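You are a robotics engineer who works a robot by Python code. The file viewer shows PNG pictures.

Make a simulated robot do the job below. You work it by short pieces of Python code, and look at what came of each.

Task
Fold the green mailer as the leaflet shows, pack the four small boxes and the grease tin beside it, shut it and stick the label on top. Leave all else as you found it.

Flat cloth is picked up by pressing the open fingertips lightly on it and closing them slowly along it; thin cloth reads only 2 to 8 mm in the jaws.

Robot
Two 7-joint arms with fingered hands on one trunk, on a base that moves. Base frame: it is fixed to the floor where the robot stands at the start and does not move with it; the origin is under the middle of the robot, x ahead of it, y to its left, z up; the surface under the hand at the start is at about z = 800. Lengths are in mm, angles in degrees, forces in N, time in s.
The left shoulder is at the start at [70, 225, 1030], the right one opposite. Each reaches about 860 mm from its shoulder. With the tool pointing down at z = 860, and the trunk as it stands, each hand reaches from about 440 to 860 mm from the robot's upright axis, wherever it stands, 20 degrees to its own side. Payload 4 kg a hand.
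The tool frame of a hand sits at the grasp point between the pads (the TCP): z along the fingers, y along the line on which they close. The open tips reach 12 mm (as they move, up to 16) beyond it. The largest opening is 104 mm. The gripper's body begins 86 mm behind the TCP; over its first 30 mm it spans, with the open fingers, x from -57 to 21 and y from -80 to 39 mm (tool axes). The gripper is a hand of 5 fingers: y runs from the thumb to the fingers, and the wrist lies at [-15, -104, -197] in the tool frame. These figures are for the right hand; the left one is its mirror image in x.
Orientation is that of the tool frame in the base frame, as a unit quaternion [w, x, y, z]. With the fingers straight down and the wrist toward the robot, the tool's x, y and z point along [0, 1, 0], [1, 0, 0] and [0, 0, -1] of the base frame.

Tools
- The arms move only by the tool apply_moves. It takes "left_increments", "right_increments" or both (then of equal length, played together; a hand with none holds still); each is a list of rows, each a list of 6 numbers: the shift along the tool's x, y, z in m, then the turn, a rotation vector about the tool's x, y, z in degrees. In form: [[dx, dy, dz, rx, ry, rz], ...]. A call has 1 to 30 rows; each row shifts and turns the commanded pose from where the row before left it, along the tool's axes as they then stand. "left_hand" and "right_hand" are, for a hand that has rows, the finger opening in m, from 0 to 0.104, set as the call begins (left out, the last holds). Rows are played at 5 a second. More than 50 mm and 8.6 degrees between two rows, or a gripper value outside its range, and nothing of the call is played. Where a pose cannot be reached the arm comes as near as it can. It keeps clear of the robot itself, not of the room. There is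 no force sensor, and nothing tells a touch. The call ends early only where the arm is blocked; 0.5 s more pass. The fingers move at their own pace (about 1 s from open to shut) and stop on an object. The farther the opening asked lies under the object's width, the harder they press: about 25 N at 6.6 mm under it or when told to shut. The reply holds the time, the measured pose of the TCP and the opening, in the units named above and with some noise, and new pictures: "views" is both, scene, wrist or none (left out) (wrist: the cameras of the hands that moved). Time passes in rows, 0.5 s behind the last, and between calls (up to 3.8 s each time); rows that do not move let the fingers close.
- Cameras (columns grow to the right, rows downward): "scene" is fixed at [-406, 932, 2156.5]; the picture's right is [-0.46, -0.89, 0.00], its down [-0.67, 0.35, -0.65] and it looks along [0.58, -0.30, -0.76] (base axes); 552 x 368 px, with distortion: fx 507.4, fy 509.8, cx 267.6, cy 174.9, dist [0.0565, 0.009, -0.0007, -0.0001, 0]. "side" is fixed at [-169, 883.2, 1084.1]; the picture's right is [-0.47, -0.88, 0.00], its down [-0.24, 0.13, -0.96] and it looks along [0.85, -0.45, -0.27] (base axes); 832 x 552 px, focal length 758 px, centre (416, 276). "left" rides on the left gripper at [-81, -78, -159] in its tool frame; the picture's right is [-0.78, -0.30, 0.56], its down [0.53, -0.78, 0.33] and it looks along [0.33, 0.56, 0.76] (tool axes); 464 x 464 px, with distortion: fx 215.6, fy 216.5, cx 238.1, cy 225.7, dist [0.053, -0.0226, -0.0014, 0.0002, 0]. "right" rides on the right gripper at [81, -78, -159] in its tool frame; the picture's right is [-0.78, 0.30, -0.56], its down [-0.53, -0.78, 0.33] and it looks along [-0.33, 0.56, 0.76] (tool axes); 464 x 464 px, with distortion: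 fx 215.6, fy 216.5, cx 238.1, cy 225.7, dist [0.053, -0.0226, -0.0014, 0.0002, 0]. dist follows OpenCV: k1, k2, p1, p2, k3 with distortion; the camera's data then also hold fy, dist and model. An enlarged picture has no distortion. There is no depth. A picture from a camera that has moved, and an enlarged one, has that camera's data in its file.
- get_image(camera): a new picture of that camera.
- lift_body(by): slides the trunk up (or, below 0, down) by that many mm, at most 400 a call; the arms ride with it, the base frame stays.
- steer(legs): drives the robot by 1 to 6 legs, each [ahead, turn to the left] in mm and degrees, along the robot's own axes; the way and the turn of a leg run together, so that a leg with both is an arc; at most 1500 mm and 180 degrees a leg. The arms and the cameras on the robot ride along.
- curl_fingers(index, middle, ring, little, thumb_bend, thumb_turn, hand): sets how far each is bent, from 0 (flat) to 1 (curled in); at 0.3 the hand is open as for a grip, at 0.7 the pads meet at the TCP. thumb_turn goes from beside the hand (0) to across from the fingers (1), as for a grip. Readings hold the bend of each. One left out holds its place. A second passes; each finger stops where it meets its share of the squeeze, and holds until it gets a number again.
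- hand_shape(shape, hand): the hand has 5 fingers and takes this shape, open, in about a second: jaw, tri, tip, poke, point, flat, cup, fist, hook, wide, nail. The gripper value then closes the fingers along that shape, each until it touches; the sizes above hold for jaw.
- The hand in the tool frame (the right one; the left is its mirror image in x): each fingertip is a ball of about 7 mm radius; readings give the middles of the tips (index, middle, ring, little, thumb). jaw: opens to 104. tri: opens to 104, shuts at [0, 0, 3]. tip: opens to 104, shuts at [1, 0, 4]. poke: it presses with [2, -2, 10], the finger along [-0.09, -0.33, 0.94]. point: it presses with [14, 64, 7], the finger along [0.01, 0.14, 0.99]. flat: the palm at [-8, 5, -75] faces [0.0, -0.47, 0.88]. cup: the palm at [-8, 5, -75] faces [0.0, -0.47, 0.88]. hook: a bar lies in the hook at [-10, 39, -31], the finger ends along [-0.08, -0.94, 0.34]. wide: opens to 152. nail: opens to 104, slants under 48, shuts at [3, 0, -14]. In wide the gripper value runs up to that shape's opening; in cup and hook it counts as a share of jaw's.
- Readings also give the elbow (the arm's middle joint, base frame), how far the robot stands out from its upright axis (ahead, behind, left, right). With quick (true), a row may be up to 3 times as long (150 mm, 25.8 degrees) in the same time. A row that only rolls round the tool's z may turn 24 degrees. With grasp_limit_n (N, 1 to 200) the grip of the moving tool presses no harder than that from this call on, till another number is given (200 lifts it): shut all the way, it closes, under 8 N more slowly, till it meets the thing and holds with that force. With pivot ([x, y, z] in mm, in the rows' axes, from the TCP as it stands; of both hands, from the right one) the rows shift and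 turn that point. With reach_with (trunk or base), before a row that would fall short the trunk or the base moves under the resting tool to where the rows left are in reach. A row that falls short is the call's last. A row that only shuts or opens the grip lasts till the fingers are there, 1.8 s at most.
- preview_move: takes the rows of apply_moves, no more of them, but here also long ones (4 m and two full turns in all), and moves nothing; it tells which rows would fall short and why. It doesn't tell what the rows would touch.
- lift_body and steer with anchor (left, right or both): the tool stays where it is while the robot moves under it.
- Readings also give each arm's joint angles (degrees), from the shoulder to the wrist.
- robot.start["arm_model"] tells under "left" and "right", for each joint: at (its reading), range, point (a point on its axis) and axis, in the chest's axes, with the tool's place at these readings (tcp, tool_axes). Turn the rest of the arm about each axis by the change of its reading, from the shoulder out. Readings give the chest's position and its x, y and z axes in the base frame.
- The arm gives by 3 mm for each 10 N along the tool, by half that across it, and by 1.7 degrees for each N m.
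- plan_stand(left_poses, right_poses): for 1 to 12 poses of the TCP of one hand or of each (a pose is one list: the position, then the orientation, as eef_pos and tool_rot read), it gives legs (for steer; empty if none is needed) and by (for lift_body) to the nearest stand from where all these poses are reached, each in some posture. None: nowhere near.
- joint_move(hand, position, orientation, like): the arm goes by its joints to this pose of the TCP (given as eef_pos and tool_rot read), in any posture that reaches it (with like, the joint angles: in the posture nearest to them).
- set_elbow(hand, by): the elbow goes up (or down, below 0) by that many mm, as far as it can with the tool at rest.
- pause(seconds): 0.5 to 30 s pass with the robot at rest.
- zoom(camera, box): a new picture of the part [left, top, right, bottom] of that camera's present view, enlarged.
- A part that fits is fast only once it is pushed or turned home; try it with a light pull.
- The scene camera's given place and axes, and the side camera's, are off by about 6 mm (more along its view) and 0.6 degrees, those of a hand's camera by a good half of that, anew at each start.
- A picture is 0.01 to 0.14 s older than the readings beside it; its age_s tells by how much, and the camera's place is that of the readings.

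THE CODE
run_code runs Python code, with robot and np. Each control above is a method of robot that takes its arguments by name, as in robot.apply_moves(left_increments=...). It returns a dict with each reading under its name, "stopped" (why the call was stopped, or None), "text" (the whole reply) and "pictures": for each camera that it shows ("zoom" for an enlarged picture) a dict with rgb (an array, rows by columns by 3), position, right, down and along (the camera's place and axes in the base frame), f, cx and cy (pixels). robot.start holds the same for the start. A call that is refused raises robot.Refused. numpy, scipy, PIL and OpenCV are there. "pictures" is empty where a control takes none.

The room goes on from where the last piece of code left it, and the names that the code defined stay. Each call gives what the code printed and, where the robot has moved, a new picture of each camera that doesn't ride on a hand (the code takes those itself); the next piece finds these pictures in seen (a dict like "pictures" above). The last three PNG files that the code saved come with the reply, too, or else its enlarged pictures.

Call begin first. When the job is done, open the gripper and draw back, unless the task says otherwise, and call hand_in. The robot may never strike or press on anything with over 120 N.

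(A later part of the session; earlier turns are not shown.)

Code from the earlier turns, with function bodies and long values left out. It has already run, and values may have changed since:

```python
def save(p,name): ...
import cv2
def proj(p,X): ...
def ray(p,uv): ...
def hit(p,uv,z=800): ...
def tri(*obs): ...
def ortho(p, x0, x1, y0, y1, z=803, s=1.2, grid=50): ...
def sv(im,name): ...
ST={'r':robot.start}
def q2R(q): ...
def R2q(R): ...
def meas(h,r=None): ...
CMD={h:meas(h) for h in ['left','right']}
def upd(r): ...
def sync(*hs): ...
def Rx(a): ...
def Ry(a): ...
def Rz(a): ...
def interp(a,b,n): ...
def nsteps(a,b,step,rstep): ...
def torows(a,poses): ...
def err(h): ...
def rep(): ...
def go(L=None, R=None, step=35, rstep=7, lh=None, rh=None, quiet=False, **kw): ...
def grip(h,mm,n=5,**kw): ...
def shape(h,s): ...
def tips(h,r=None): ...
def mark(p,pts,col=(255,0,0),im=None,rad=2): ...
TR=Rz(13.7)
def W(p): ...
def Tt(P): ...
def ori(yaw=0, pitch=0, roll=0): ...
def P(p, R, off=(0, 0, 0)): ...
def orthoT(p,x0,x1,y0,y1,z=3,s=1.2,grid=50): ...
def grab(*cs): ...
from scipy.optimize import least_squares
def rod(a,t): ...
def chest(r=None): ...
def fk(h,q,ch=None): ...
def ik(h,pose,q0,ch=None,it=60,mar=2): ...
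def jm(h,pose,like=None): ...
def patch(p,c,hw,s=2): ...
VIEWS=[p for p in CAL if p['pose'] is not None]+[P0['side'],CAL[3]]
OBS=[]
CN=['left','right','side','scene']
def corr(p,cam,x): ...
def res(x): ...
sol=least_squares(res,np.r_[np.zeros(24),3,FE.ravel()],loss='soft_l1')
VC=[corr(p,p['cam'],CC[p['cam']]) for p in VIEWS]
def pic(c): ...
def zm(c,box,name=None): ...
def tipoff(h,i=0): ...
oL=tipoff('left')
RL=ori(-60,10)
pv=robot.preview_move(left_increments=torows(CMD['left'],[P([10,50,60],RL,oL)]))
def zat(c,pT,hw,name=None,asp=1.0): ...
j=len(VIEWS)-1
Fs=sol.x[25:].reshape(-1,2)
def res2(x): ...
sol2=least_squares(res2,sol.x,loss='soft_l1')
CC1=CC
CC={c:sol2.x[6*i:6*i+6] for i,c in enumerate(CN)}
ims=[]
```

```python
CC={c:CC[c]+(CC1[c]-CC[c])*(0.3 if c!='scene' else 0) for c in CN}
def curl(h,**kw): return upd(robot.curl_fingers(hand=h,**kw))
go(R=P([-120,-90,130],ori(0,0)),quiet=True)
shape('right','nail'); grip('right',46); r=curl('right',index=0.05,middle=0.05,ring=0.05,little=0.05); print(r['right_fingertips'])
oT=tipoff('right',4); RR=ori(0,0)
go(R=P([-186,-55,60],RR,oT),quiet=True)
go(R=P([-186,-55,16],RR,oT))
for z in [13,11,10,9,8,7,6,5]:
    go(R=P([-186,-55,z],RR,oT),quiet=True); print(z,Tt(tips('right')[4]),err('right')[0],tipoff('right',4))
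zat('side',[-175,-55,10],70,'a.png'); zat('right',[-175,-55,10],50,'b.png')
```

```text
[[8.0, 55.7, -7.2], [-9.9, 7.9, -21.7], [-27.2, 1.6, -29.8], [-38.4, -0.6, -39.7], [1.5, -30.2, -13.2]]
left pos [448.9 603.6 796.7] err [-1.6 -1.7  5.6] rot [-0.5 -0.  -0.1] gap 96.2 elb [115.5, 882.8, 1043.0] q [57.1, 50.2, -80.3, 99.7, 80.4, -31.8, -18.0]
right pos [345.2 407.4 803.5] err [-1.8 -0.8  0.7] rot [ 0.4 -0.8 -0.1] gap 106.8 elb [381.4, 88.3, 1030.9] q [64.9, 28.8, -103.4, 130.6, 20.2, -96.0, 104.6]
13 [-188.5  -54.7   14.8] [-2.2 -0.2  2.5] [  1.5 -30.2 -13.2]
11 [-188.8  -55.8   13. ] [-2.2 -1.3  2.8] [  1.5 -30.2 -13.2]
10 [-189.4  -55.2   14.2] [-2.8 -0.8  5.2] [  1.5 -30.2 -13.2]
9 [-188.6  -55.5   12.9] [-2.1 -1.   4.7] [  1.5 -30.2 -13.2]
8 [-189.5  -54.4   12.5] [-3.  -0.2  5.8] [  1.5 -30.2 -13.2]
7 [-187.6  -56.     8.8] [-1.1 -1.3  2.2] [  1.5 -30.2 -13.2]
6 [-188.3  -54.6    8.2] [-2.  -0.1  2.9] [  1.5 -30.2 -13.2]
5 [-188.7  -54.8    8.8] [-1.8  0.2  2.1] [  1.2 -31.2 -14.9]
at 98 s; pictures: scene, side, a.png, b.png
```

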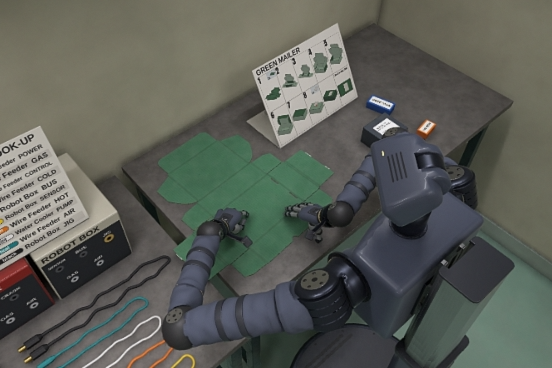

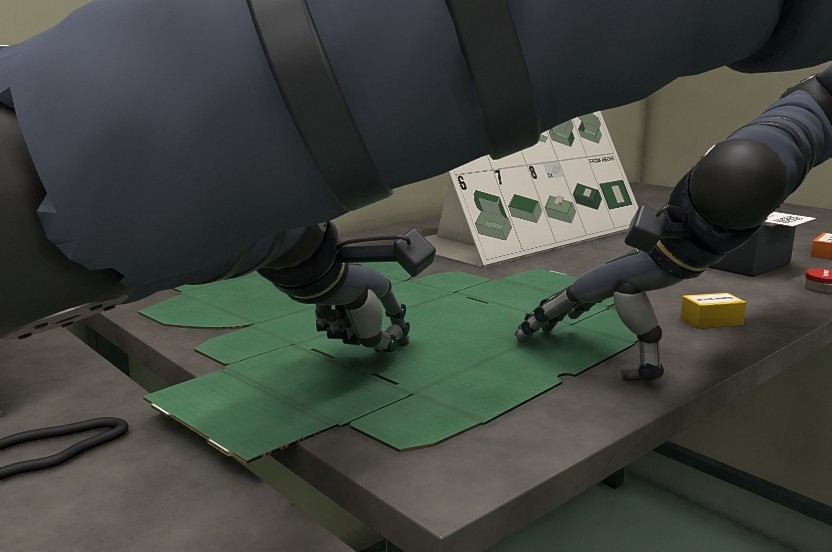

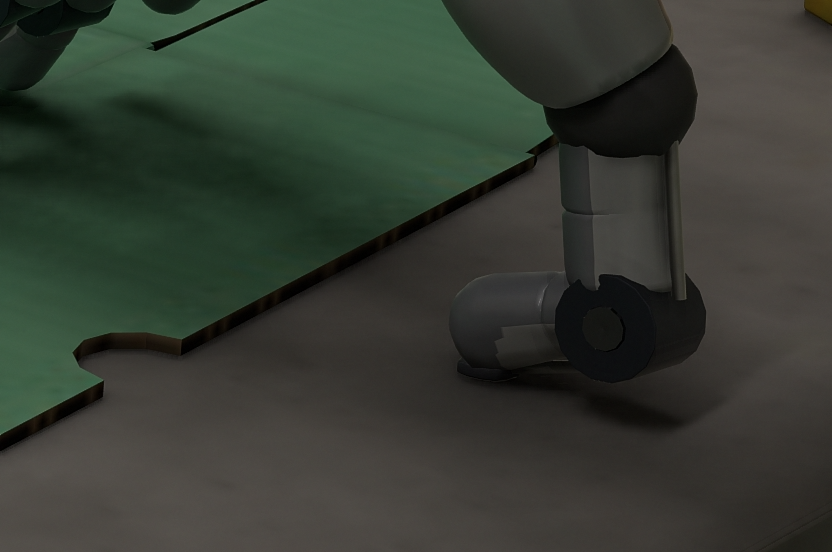

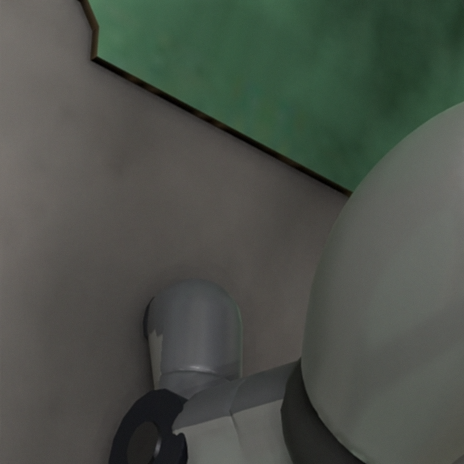

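```python
print(Tt(tips('right')),ST['r']['right_fingertips'])
go(R=P([-186,-55,60],RR,oT),quiet=True)
def H(R=np.eye(3),t=(0,0,0)):
    M=np.eye(4);M[:3,:3]=R;M[:3,3]=t;return M
# every panel: local x runs out from its hinge, y along the hinge, z to the inside face
def rect(l,w): return [(0,-w),(l,-w),(l,w),(0,w)]
EAR=[(0,4),(80,4),(80,64),(58,76),(0,80)]
DUST=[(0,3),(15,7),(31,16),(48,34),(72,68),(72,132),(2,156),(0,156)]
PAN={'floor':(None,None,[(-84.2,-127.2),(84.2,-127.2),(84.2,127.2),(-84.2,127.2)]),
 'F':('floor',H(Rz(180),(-84.2,0,0)),[(0,-124.5),(82.3,-124.5),(82.3,-10),(72,0),(82.3,10),(82.3,124.5),(0,124.5)]),
 'B':('floor',H(Rz(0),(84.2,0,0)),rect(81,124.5)),
 'FL':('F',H(Rz(-90),(0,-124.5,0)),EAR),'FR':('F',H(Rz(90),(0,124.5,0)),[(a,-b) for a,b in EAR]),
 'BR':('B',H(Rz(-90),(0,-124.5,0)),EAR),'BL':('B',H(Rz(90),(0,124.5,0)),[(a,-b) for a,b in EAR]),
 'lid':('B',H(Rz(0),(81,0,0)),rect(164,117.2)),
 'T':('lid',H(Rz(0),(164,0,0)),[(0,-112.2),(62,-112.2),(72,-108),(76.6,-97),(76.6,97),(72,108),(62,112.2),(0,112.2)]),
 'DR':('lid',H(Rz(-90),(0,-117.2,0)),DUST),'DL':('lid',H(Rz(90),(0,117.2,0)),[(a,-b) for a,b in DUST])}
for s_,a_ in (('L',90),('R',-90)):
    PAN['S'+s_]=('floor',H(Rz(a_),(0,127.2*np.sign(a_),0)),rect(81.7,84.3))
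    PAN['M'+s_]=('S'+s_,H(Rz(0),(81.7,0,0)),rect(5.5,81))
    PAN['I'+s_]=('M'+s_,H(Rz(0),(5.5,0,0)),[(0,-80),(80,-79.5),(80,-59),(84,-58),(84,-31),(80,-30),(80,30),(84,31),(84,58),(80,59),(80,79.5),(0,80)])
BX=dict(x=0.,y=-2.8,z=2.3,yaw=0.,rx=0.,ry=0.,**{k:0. for k in PAN if k!='floor'})
def frames(b=None):
    b=b or BX; F={'floor':H(Rz(b['yaw'])@Rx(b['rx'])@Ry(b['ry']),(b['x'],b['y'],b['z']))}
    for k,(par,M,_) in PAN.items():
        if par: F[k]=F[par]@M@H(Ry(-b[k]))
    return F
def pp(k,x,y,z=0,b=None,**ov):
    b=dict(b or BX,**ov); return (frames(b)[k]@np.array([x,y,z,1.]))[:3]
def verts(b=None):
    F=frames(b); return {k:(np.c_[np.array(PAN[k][2],float),np.zeros(len(PAN[k][2])),np.ones(len(PAN[k][2]))]@F[k].T)[:,:3] for k in PAN}
def draw(p,b=None,sc=1,only=None,al=0.55):
    im=np.ascontiguousarray(np.asarray(p['rgb']).astype(np.uint8))
    im=cv2.resize(im,None,fx=sc,fy=sc,interpolation=cv2.INTER_CUBIC) if sc!=1 else im.copy(); ov=im.copy()
    for k,v in verts(b).items():
        if only and k not in only: continue
        for a,c in zip(v,np.roll(v,-1,0)):
            uv=(proj(p,W(a+np.linspace(0,1,8)[:,None]*(c-a)))+0.5)*sc-0.5
            if np.abs(uv).max()<4000: cv2.polylines(ov,[np.round(uv*16).astype(np.int32)],False,(255,60,255),1,cv2.LINE_AA,4)
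    return cv2.addWeighted(ov,al,im,1-al,0)
def fit(obs,free,prior=0.02):
    # obs: (picture, panel, (x,y[,z]) in the panel, pixel)
    x0=np.array([BX[k] for k in free],float)
    def f(x):
        b=dict(BX,**dict(zip(free,x))); o=[]
        for p,k,xy,uv in obs:
            X=W(pp(k,*xy,b=b)); o+=list((proj(p,X)-uv)*np.linalg.norm(X-p['position'])/p['f'])
        return np.r_[o,(x-x0)*prior]
    s=least_squares(f,x0,loss='soft_l1',f_scale=2); BX.update(dict(zip(free,map(float,s.x))))
    print({k:round(BX[k],1) for k in free},'res mm',s.fun[:2*len(obs)])
ps=pic('side'); pr=pic('right'); pl=pic('left')
fit([(ps,'IL',(80,-79.5),(144,397)),(ps,'IL',(80,79.5),(248,459)),(ps,'FL',(80,64),(398,446)),(ps,'DL',(72,-132),(139,311))],['x','y','yaw'])
sv(draw(ps,sc=1.5),'a.png'); sv(np.hstack([draw(pl,sc=1.4),draw(pr,sc=1.4)]),'b.png')
```

```text
[[ -66.2  -45.9   11.8]
 [ -55.3  -66.1    9.7]
 [ -64.5  -88.1   11.9]
 [ -84.4 -106.7   26.4]
 [-188.7  -54.8    8.8]] [[9.9, 91.3, -17.9], [-10.3, 102.2, -15.9], [-32.3, 92.9, -18.2], [-50.8, 73.0, -32.8], [1.2, -31.2, -14.9]]
{'x': 11.9, 'y': 0.8, 'yaw': 4.5} res mm [-0.3 -2.6 -0.4 -0.   1.3  1.7 -0.4 -0.7]
at 99 s; pictures: scene, side, a.png, b.png
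```

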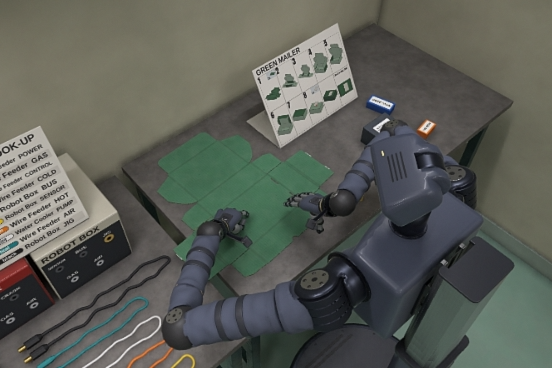

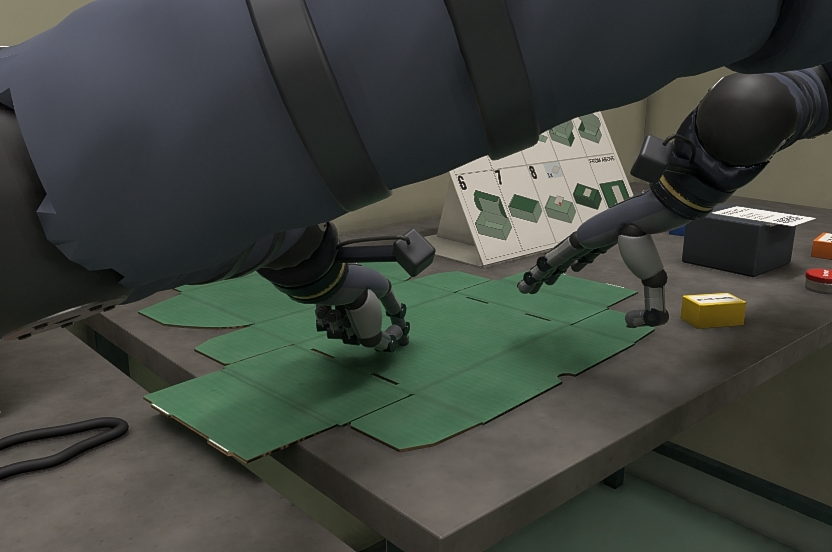

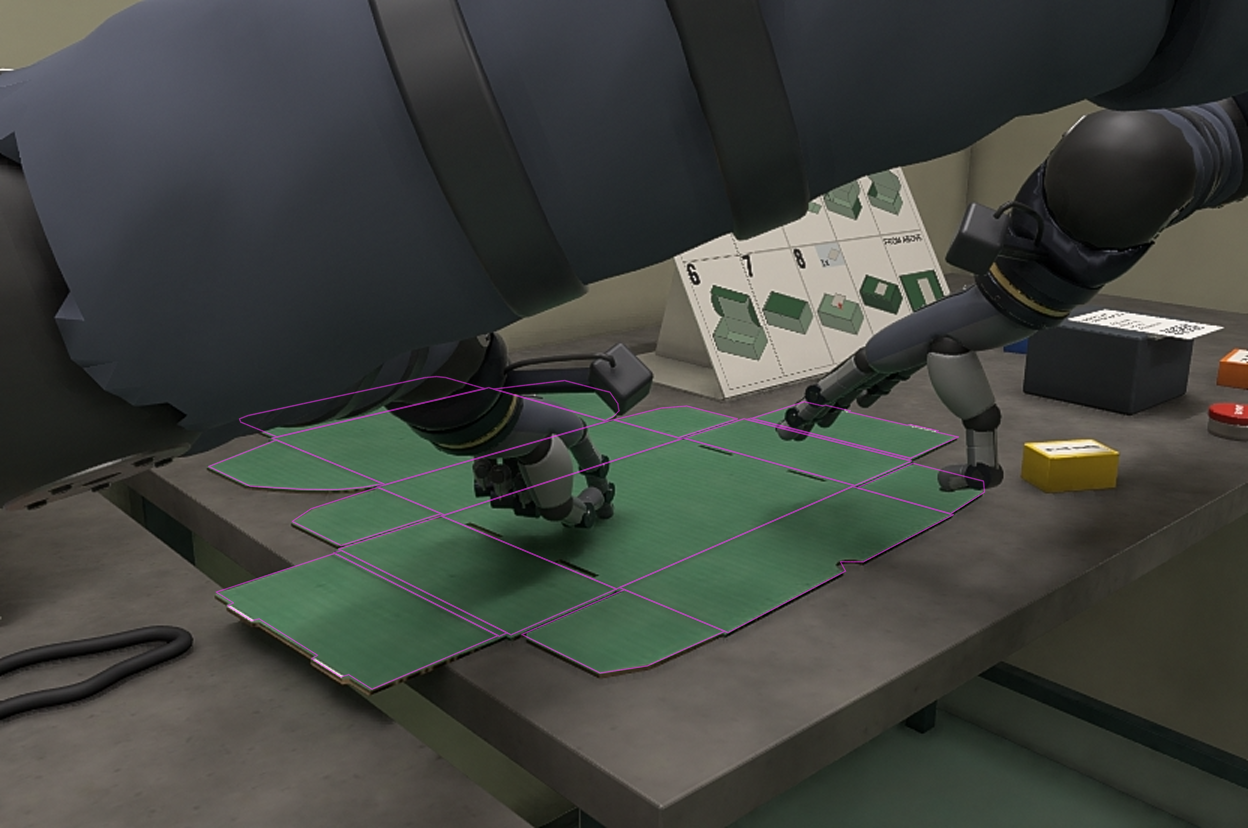

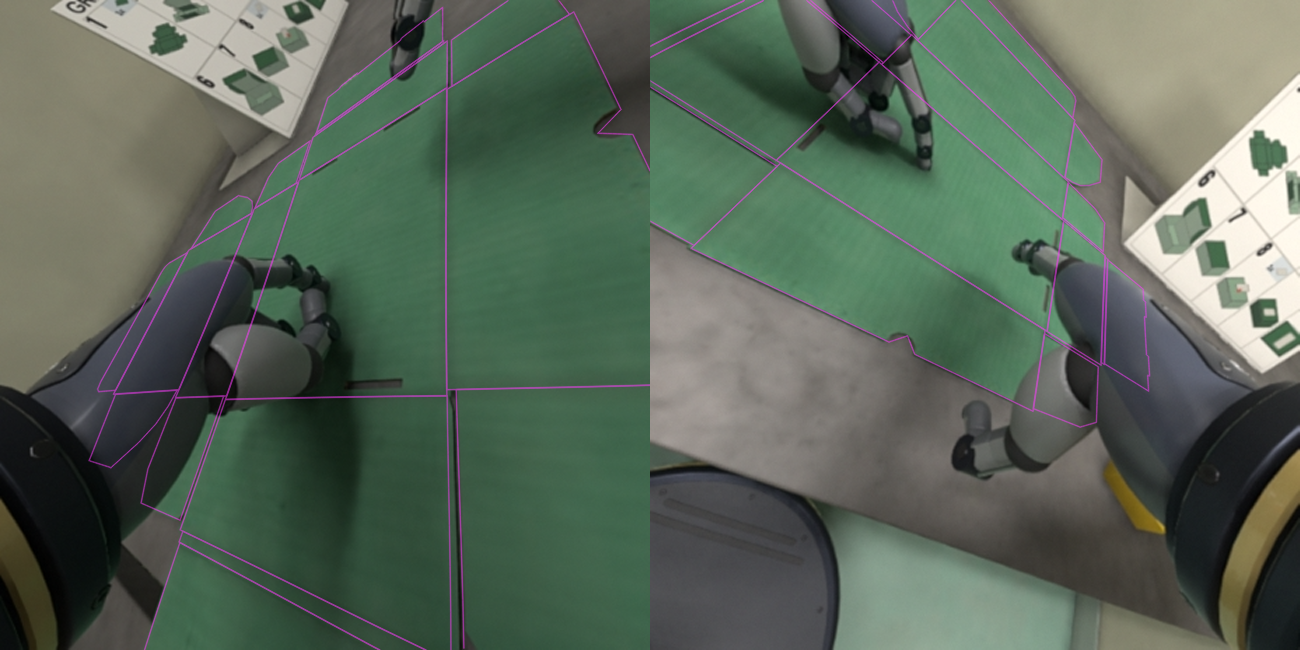

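```python
def Bp(p): return np.array([BX['x'],BX['y'],0])+Rz(BX['yaw'])@np.asarray(p,float)
def Bi(P_): return (Tt(P_)-np.array([BX['x'],BX['y'],0]))@Rz(BX['yaw'])
def PB(p,R,off=(0,0,0)): return P(Bp(p),Rz(BX['yaw'])@R,off)
def wait(s=0.5): return upd(robot.pause(seconds=s))
def up(h,d): return (CMD[h][0]+np.array([0,0,d]),CMD[h][1])
def sh(h,d): return (CMD[h][0]+TR@Rz(BX['yaw'])@np.array(d,float),CMD[h][1])
_go=go
def go(L=None,R=None,step=35,rstep=7,lh=None,rh=None,quiet=True,check=True,**kw):
    Wp={}
    for h,v in (('left',L),('right',R)):
        if v is not None:
            v=[v] if isinstance(v,tuple) else list(v)
            Wp[h]=[(np.array(p,float),np.array(Rm,float)) for p,Rm in v]
    n=max(len(v) for v in Wp.values())
    for h in Wp: Wp[h]+= [Wp[h][-1]]*(n-len(Wp[h]))
    cur={h:CMD[h] for h in Wp}; Q={h:[] for h in Wp}
    for i in range(n):
        k=max(nsteps(cur[h],Wp[h][i],step,rstep) for h in Wp)
        for h in Wp: Q[h]+=interp(cur[h],Wp[h][i],k); cur[h]=Wp[h][i]
    N=len(next(iter(Q.values())))
    for i in range(0,N,30):
        a={h+'_increments':torows(CMD[h],Q[h][i:i+30]) for h in Wp}
        if check:
            t=robot.preview_move(**a)['text']
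            if 'every row is in reach' not in t: raise RuntimeError('PREVIEW: '+t[:900])
        a.update(kw)
        if lh is not None and i==0: a['left_hand']=lh/1000
        if rh is not None and i==0: a['right_hand']=rh/1000
        r=upd(robot.apply_moves(**a))
        for h in Wp: CMD[h]=Q[h][i:i+30][-1]
        bad=[l for l in r['text'].split('\n') if 'short' in l or 'out of reach' in l or 'blocked' in l]
        if r.get('stopped') or bad:
            rep(); sync(*Wp.keys()); raise RuntimeError('MOVE: '+str(r.get('stopped'))+str(bad))
    if not quiet: rep()
go(L=up('left',50))
shape('left','jaw'); grip('left',60); print(ST['r']['left_fingertips'])
curl('right',index=1,middle=1,ring=1,little=1); wait(1); print(ST['r']['right_fingertips'])
RL=ori(-88,0)
go(L=PB([20,72,50],RL)); go(L=PB([20,72,16],RL),quiet=False)
for z in [12,10,8,6]:
    go(L=PB([20,72,z],RL)); print(z,Bi(tips('left'))[:,2],err('left')[0])
oT=tipoff('right',4)
go(R=PB([-182,-28,40],RR,oT)); go(R=PB([-182,-28,10],RR,oT))
for z in [7,5]:
    go(R=PB([-182,-28,z],RR,oT)); print(z,Bi(tips('right')[4]),err('right')[0],tipoff('right',4))
for x in [-176,-173,-171]:
    go(R=PB([x,-28,5],RR,oT)); print(x,Bi(tips('right')[4]),err('right')[0],tipoff('right',4))
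zat('side',Bp([-170,-28,10]),70,'a.png'); zat('right',Bp([-170,-28,5]),40,'b.png')
```

```text
[[-6.1, 37.1, 4.1], [10.8, 37.0, 3.9], [27.3, 38.3, 2.0], [43.4, 39.0, -12.0], [0.6, -38.6, 3.4]]
[[4.0, -13.8, -16.7], [-9.0, -20.9, -27.8], [-22.9, -21.5, -31.1], [-33.0, -18.3, -33.6], [1.0, -31.3, -13.1]]
left pos [494.9 576.9 817.5] err [ 2.  -1.4  1.5] rot [ 0.2  0.4 -0.5] gap 59.2 elb [203.2, 825.5, 1052.8] q [67.2, 33.4, -79.6, 79.4, 98.3, -56.9, -47.6]
right pos [347.1 408.8 845.6] err [ 0.1  0.6 -1.2] rot [ 0.1  0.1 -0.1] gap 16.9 elb [390.2, 90.6, 1052.2] q [68.6, 28.8, -98.1, 134.6, 27.9, -100.1, 103.3]
12 [11.3 11.5 13.3 27.3 12. ] [ 2.5 -2.1  3.4]
10 [11.  11.2 13.1 27.1 11.5] [ 2.6 -2.3  5. ]
8 [10.9 11.1 13.  26.9 11.4] [ 2.5 -2.   6.9]
6 [10.9 11.  12.9 26.9 11.2] [ 1.3 -2.7  8.8]
7 [-181.1  -27.9    8.5] [0.8 0.6 1.6] [  1.  -31.3 -13.1]
5 [-182.   -28.4    7.9] [-1.   0.4  1. ] [  0.1 -30.4 -15. ]
-176 [-178.6  -27.4    9.2] [-3.3 -0.3  2.1] [  1.1 -30.7 -15.1]
-173 [-174.3  -28.3    8.6] [-2.1  0.1  1.5] [  0.1 -30.7 -15.1]
-171 [-172.9  -27.     8.3] [-1.7  0.4  1.5] [  1.3 -31.8 -14.8]
at 114 s; pictures: scene, side, a.png, b.png
```

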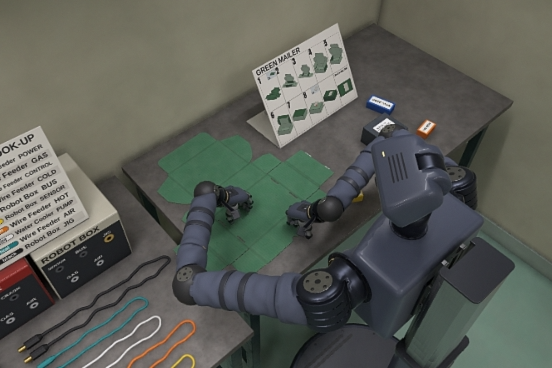

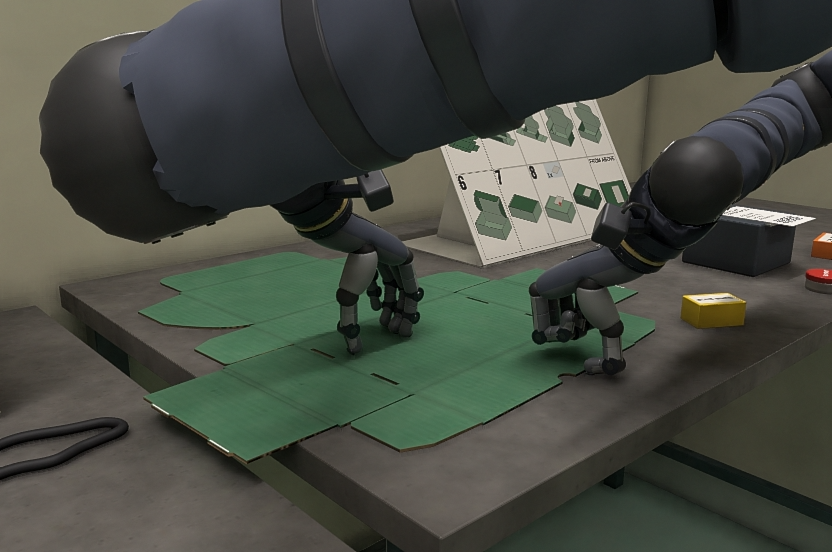

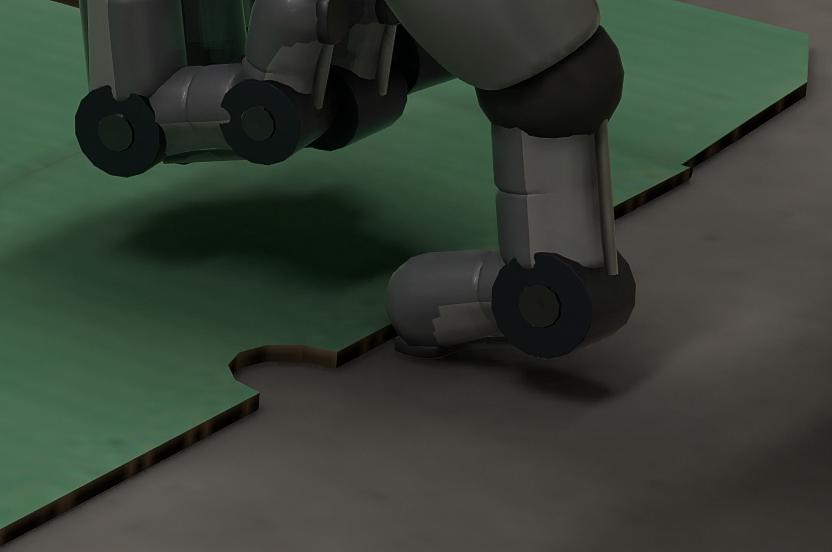

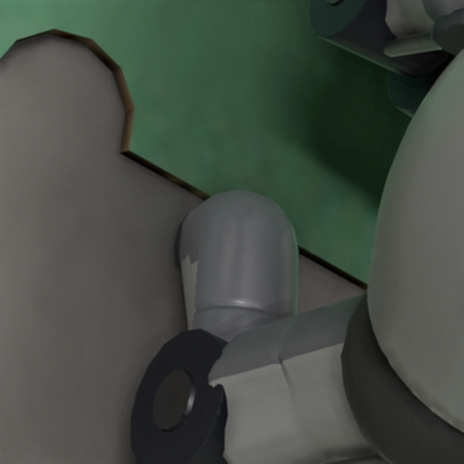

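```python
for x in [-169,-167]:
    go(R=PB([x,-28,5],RR,oT)); print(x,Bi(tips('right')[4]),err('right')[0],tipoff('right',4))
zat('side',Bp([-170,-28,10]),70,'a.png')
go(R=[PB([-166.5,-28,12],RR,oT),PB([-165,-28,22],RR,oT)],step=3); print(Bi(tips('right')[4]),err('right')[0],ST['r']['right_fingertips'])
zat('side',Bp([-170,-28,10]),70,'b.png')
```

```text
-169 [-171.7  -27.2    7.4] [-2.8  0.7  2. ] [  0.5 -31.6 -13.4]
-167 [-172.9  -28.2    6.2] [-4.5 -1.8  0.6] [  1.4 -32.4 -13.6]
[-166.6  -27.    23.4] [-1.3  0.4  0. ] [[6.1, -4.8, -58.1], [-9.9, -6.9, -58.3], [-24.9, -9.9, -62.7], [-36.5, -10.7, -67.3], [1.5, -31.7, -14.5]]
at 117 s; pictures: scene, side, a.png, b.png
```

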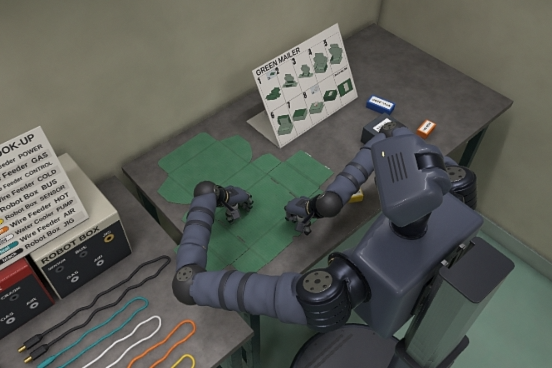

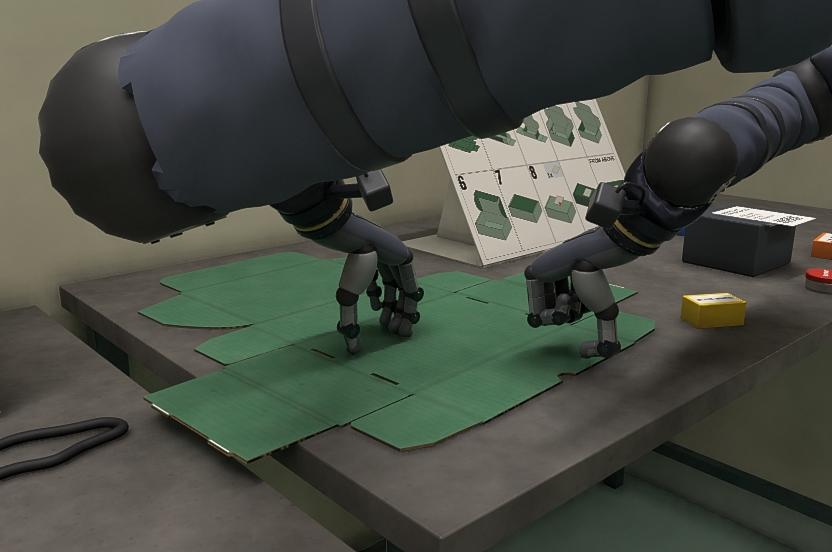

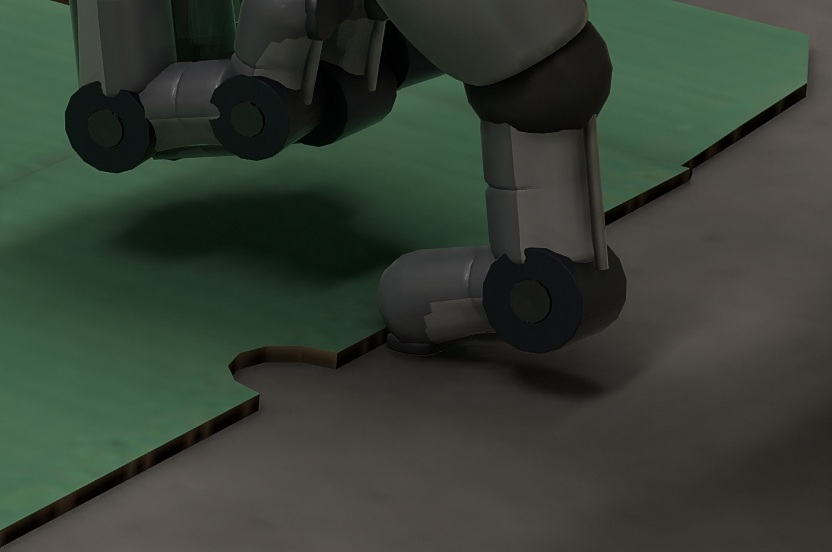

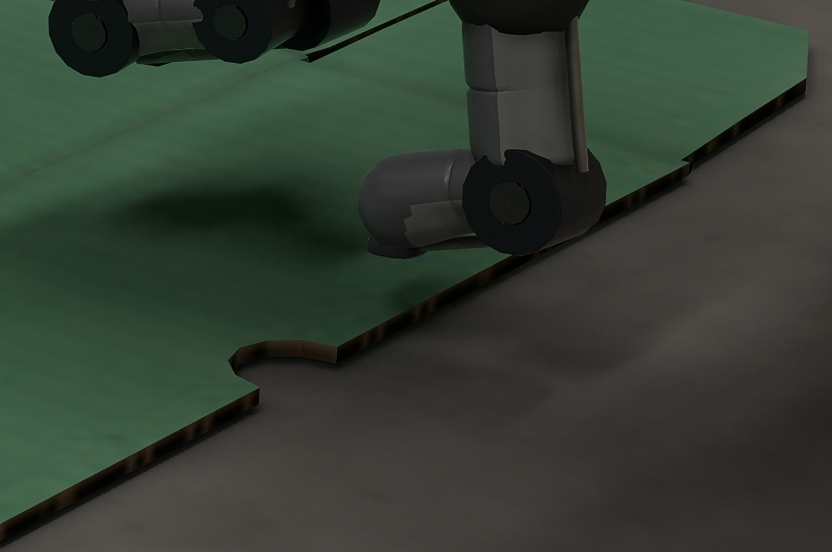

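```python
def crop(c,pT,hw,sz=416):
    p=zat(c,pT,hw); im=np.asarray(p['rgb']).astype(np.uint8); k=sz/im.shape[0]
    return cv2.resize(im,None,fx=k,fy=k,interpolation=cv2.INTER_AREA)
def grid(ims,n,name):
    ims=list(ims); h=max(i.shape[0] for i in ims); w=max(i.shape[1] for i in ims)
    ims=[np.pad(i,((0,h-i.shape[0]),(0,w-i.shape[1]),(0,0))) for i in ims]
    while len(ims)%n: ims.append(np.zeros_like(ims[0]))
    sv(np.vstack([np.hstack(ims[i:i+n]) for i in range(0,len(ims),n)]),name)
go(R=[PB([-180,-28,22],RR,oT),PB([-180,-28,5],RR,oT)],step=10)
ims=[]
for x,z in [(-168,5),(-164,5),(-164,9),(-163.5,12),(-163,15),(-162,18)]:
    go(R=PB([x,-28,z],RR,oT),step=3); print(x,z,Bi(tips('right')[4]),err('right')[0],tipoff('right',4))
    ims.append(crop('side',Bp([-170,-28,12]),45,350))
grid(ims,3,'a.png')
```

```text
-168 5 [-171.8  -26.9    7.1] [-4.2 -0.4  1.9] [  1.4 -31.  -13.2]
-164 5 [-170.   -28.9    8.2] [-5.2 -2.3  2.1] [  0.9 -31.7 -14. ]
-164 9 [-169.2  -28.4    9.9] [-2.8 -1.5 -0.5] [  1.3 -33.4 -14.4]
-163.5 12 [-168.4  -28.1   11.9] [-2.8 -1.6 -0.1] [  1.8 -33.  -13.1]
-163 15 [-167.7  -29.6   13.4] [-3.2 -3.2 -2.2] [  1.6 -32.  -13.7]
-162 18 [-167.3  -30.1   15.9] [-2.5 -2.7 -2.4] [  0.9 -33.4 -13.3]
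at 123 s; pictures: scene, side, a.png
```

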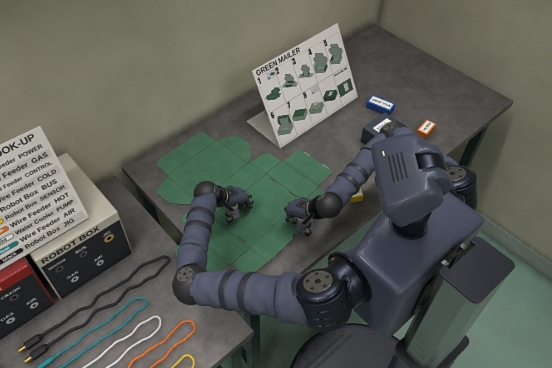

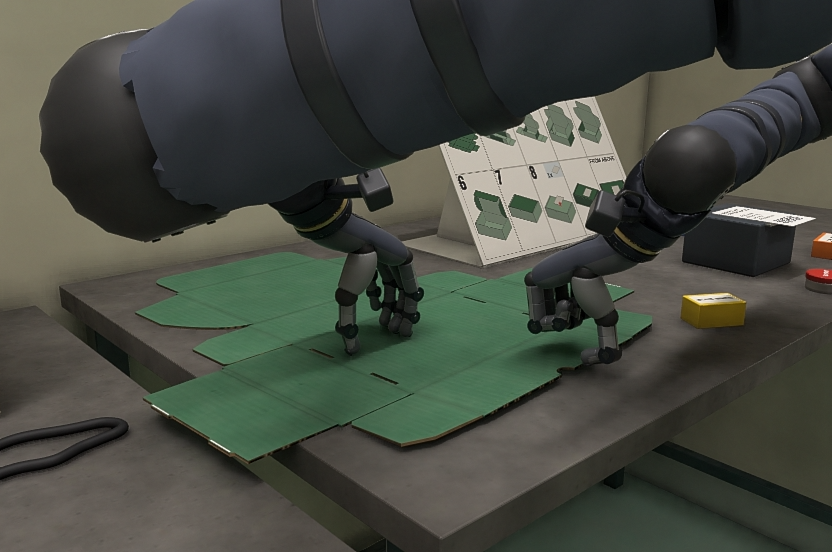

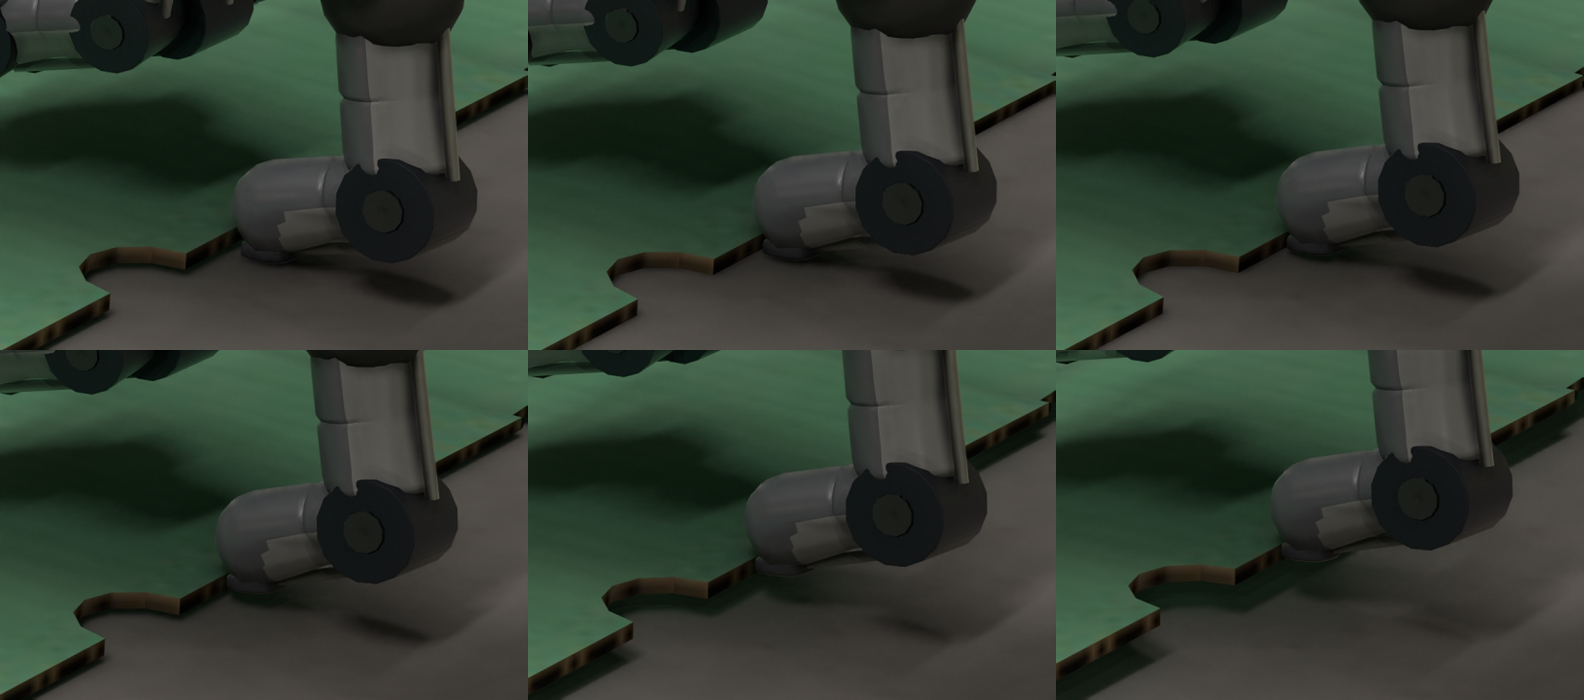

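```python
path=[PB([-81-77*np.cos(np.radians(a))-6,-28,1.5+77*np.sin(np.radians(a))+7],RR,oT) for a in range(10,42,3)]
go(R=path,step=6); print(Bi(tips('right')[4]),err('right')[0])
ims=[crop('side',Bp([-140,0,30]),130)]
go(R=[sh('right',[-10,0,0]),sh('right',[-40,0,-10])],step=6)
ims.append(crop('side',Bp([-140,0,30]),130)); grid(ims,2,'a.png')
```

```text
[-146.3  -29.4   59.5] [-0.2 -2.   1. ]
at 127 s; pictures: scene, side, a.png
```

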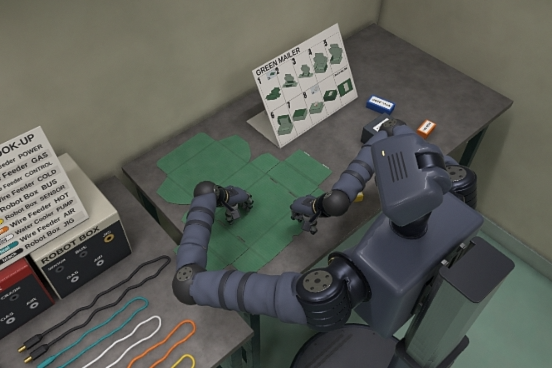

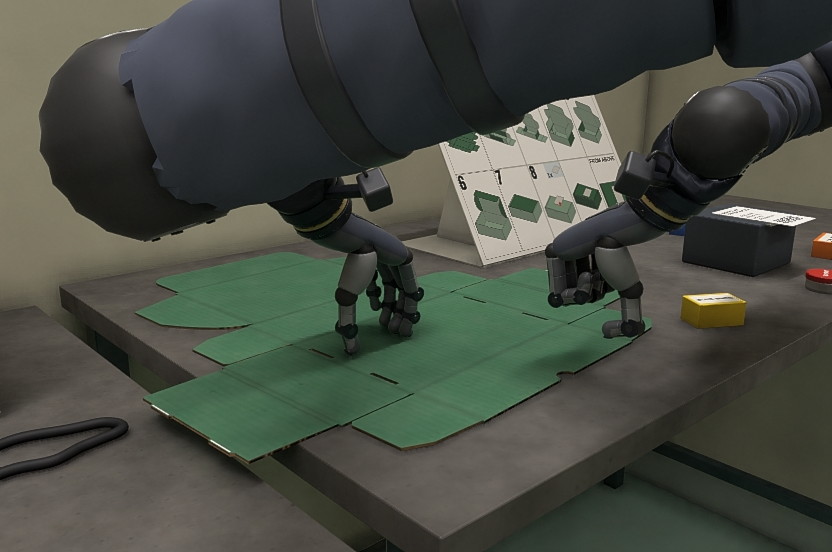

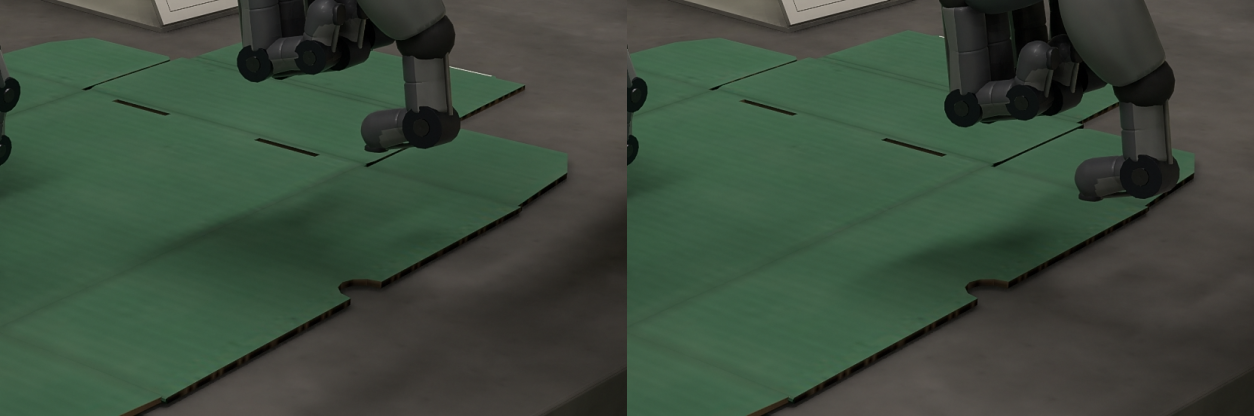

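```python
ps=pic('side')
fit([(ps,'IL',(80,-79.5),(143,398)),(ps,'IL',(80,79.5),(250,459)),(ps,'FL',(80,64),(400,446)),(ps,'DL',(72,-132),(136,313)),(ps,'FR',(80,-64),(652,325))],['x','y','yaw'])
oN=oT+np.array([0,6,7.])
def nailF(a,ph,r): return PB([-84.2-r*np.cos(np.radians(a)),-28,-2+r*np.sin(np.radians(a))],ori(0,ph),oN)
go(R=[PB([-182,-28,22],RR,oT),PB([-182,-28,5],RR,oT)],step=12)
go(R=[nailF(0,0,82),nailF(0,0,76.5)],step=3); print(Bi(tips('right')[4]),err('right')[0])
ims=[]
for a,ph in [(4,5),(8,15),(12,26),(17,36),(23,44),(32,50)]:
    go(R=nailF(a,ph,76.5),step=3,rstep=3); print(a,Bi(tips('right')[4]),err('right')[0],tipoff('right',4))
    ims.append(crop('side',Bp([-165,-28,22]),55,350))
grid(ims,3,'a.png'); rep()
```

```text
{'x': 12.9, 'y': 2.0, 'yaw': 5.1} res mm [-0.2 -2.1 -0.7  0.9  1.   1.9 -0.7 -1.8  0.7 -6.6]
[-169.3  -27.3    7.9] [-3.3  0.2  1.7]
4 [-169.6  -29.2    9.2] [-2.3 -1.3 -1.3] [  0.3 -31.1 -13.8]
8 [-169.4  -29.4   13.2] [-1.5 -1.3 -1.5] [  0.3 -31.1 -13.8]
12 [-166.8  -28.6   16. ] [ 0.3 -0.2 -2.1] [  0.8 -30.7 -13.3]
17 [-166.5  -28.8   23.1] [-0.3 -0.7 -0.1] [  0.8 -30.7 -13.3]
23 [-166.1  -30.6   28.9] [-1.7 -2.9 -0.5] [  0.8 -30.7 -13.3]
32 [-160.7  -28.7   38.9] [-2.3 -1.3 -0.1] [  0.8 -30.7 -13.3]
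left pos [494.2 576.2 814.2] err [ 1.3 -2.1  8.2] rot [-0.2 -0.  -0.4] gap 56.7 elb [205.3, 825.4, 1049.0] q [66.4, 33.5, -79.3, 79.4, 98.2, -56.2, -48.0]
right pos [382.8 434.9 853.9] err [-2.3 -1.3 -0.1] rot [0.2 0.1 0.1] gap 35.5 elb [328.9, 83.2, 954.4] q [47.9, 27.8, -111.0, 124.5, -49.5, -101.6, 98.1]
at 137 s; pictures: scene, side, a.png
```

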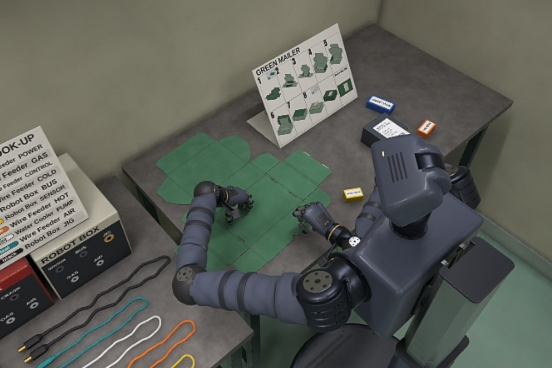

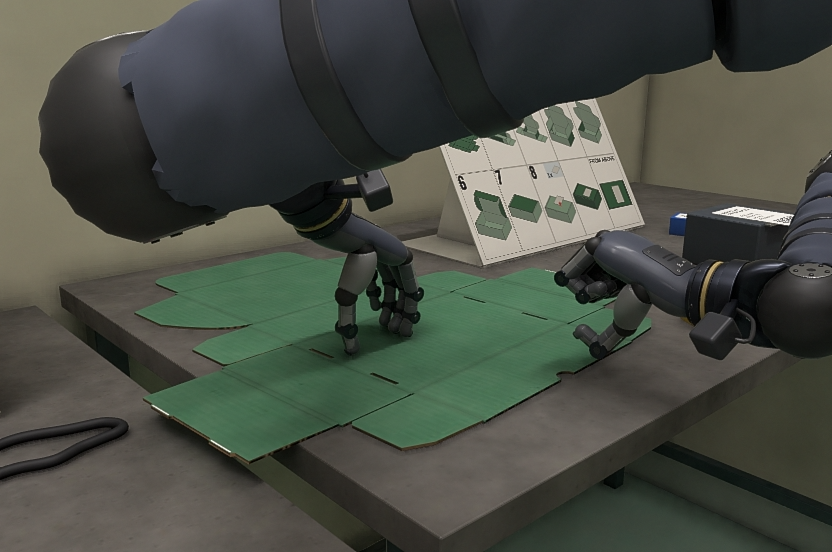

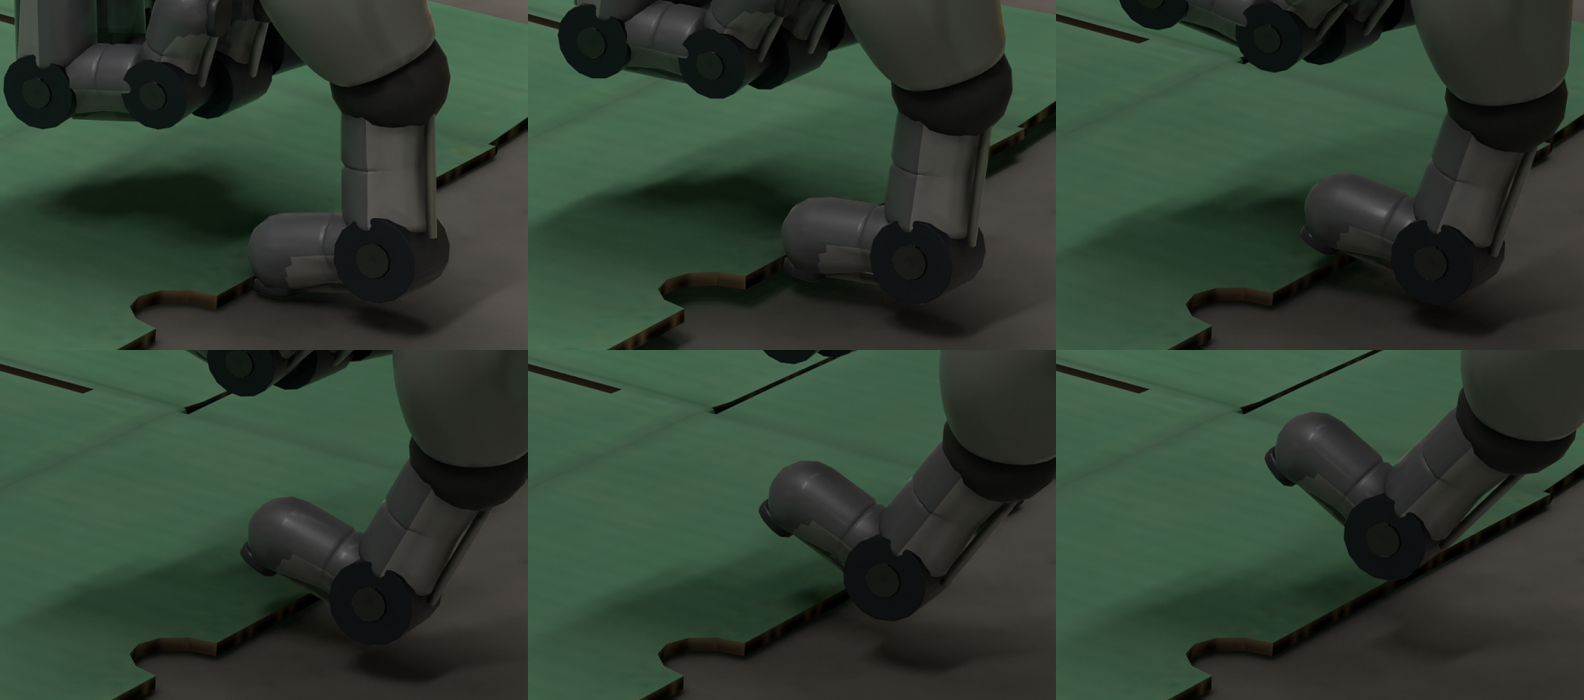

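```python
go(R=P([-120,-120,110],ori(0,10)),L=up('left',70))
shape('right','jaw')
go(R=P([-110,-240,110],ori(0,0)),rh=104)
p1=pic('right'); z1=zat('right',[-160,-275,20],50,'a.png'); z2=zat('side',[-160,-275,20],70,'b.png')
sv(orthoT(p1,-300,250,-650,-50,z=0,s=1.5),'c.png')
D=pic('side'); S=pic('scene')
print('nb corner',Tt(tri((D,(35,306)),(S,(113,178)))[0]),[Tt(hit(D,uv,800)) for uv in [(443,540),(60,286),(700,385)]])
pl=VC[0]
```

```text
nb corner [454.8 286.4 -17.7] [array([-253.7,  244.6,    0. ]), array([462.3, 247.5,   0. ]), array([-240.8,  -93. ,    0. ])]
at 142 s; pictures: scene, side, a.png, b.png, c.png
```

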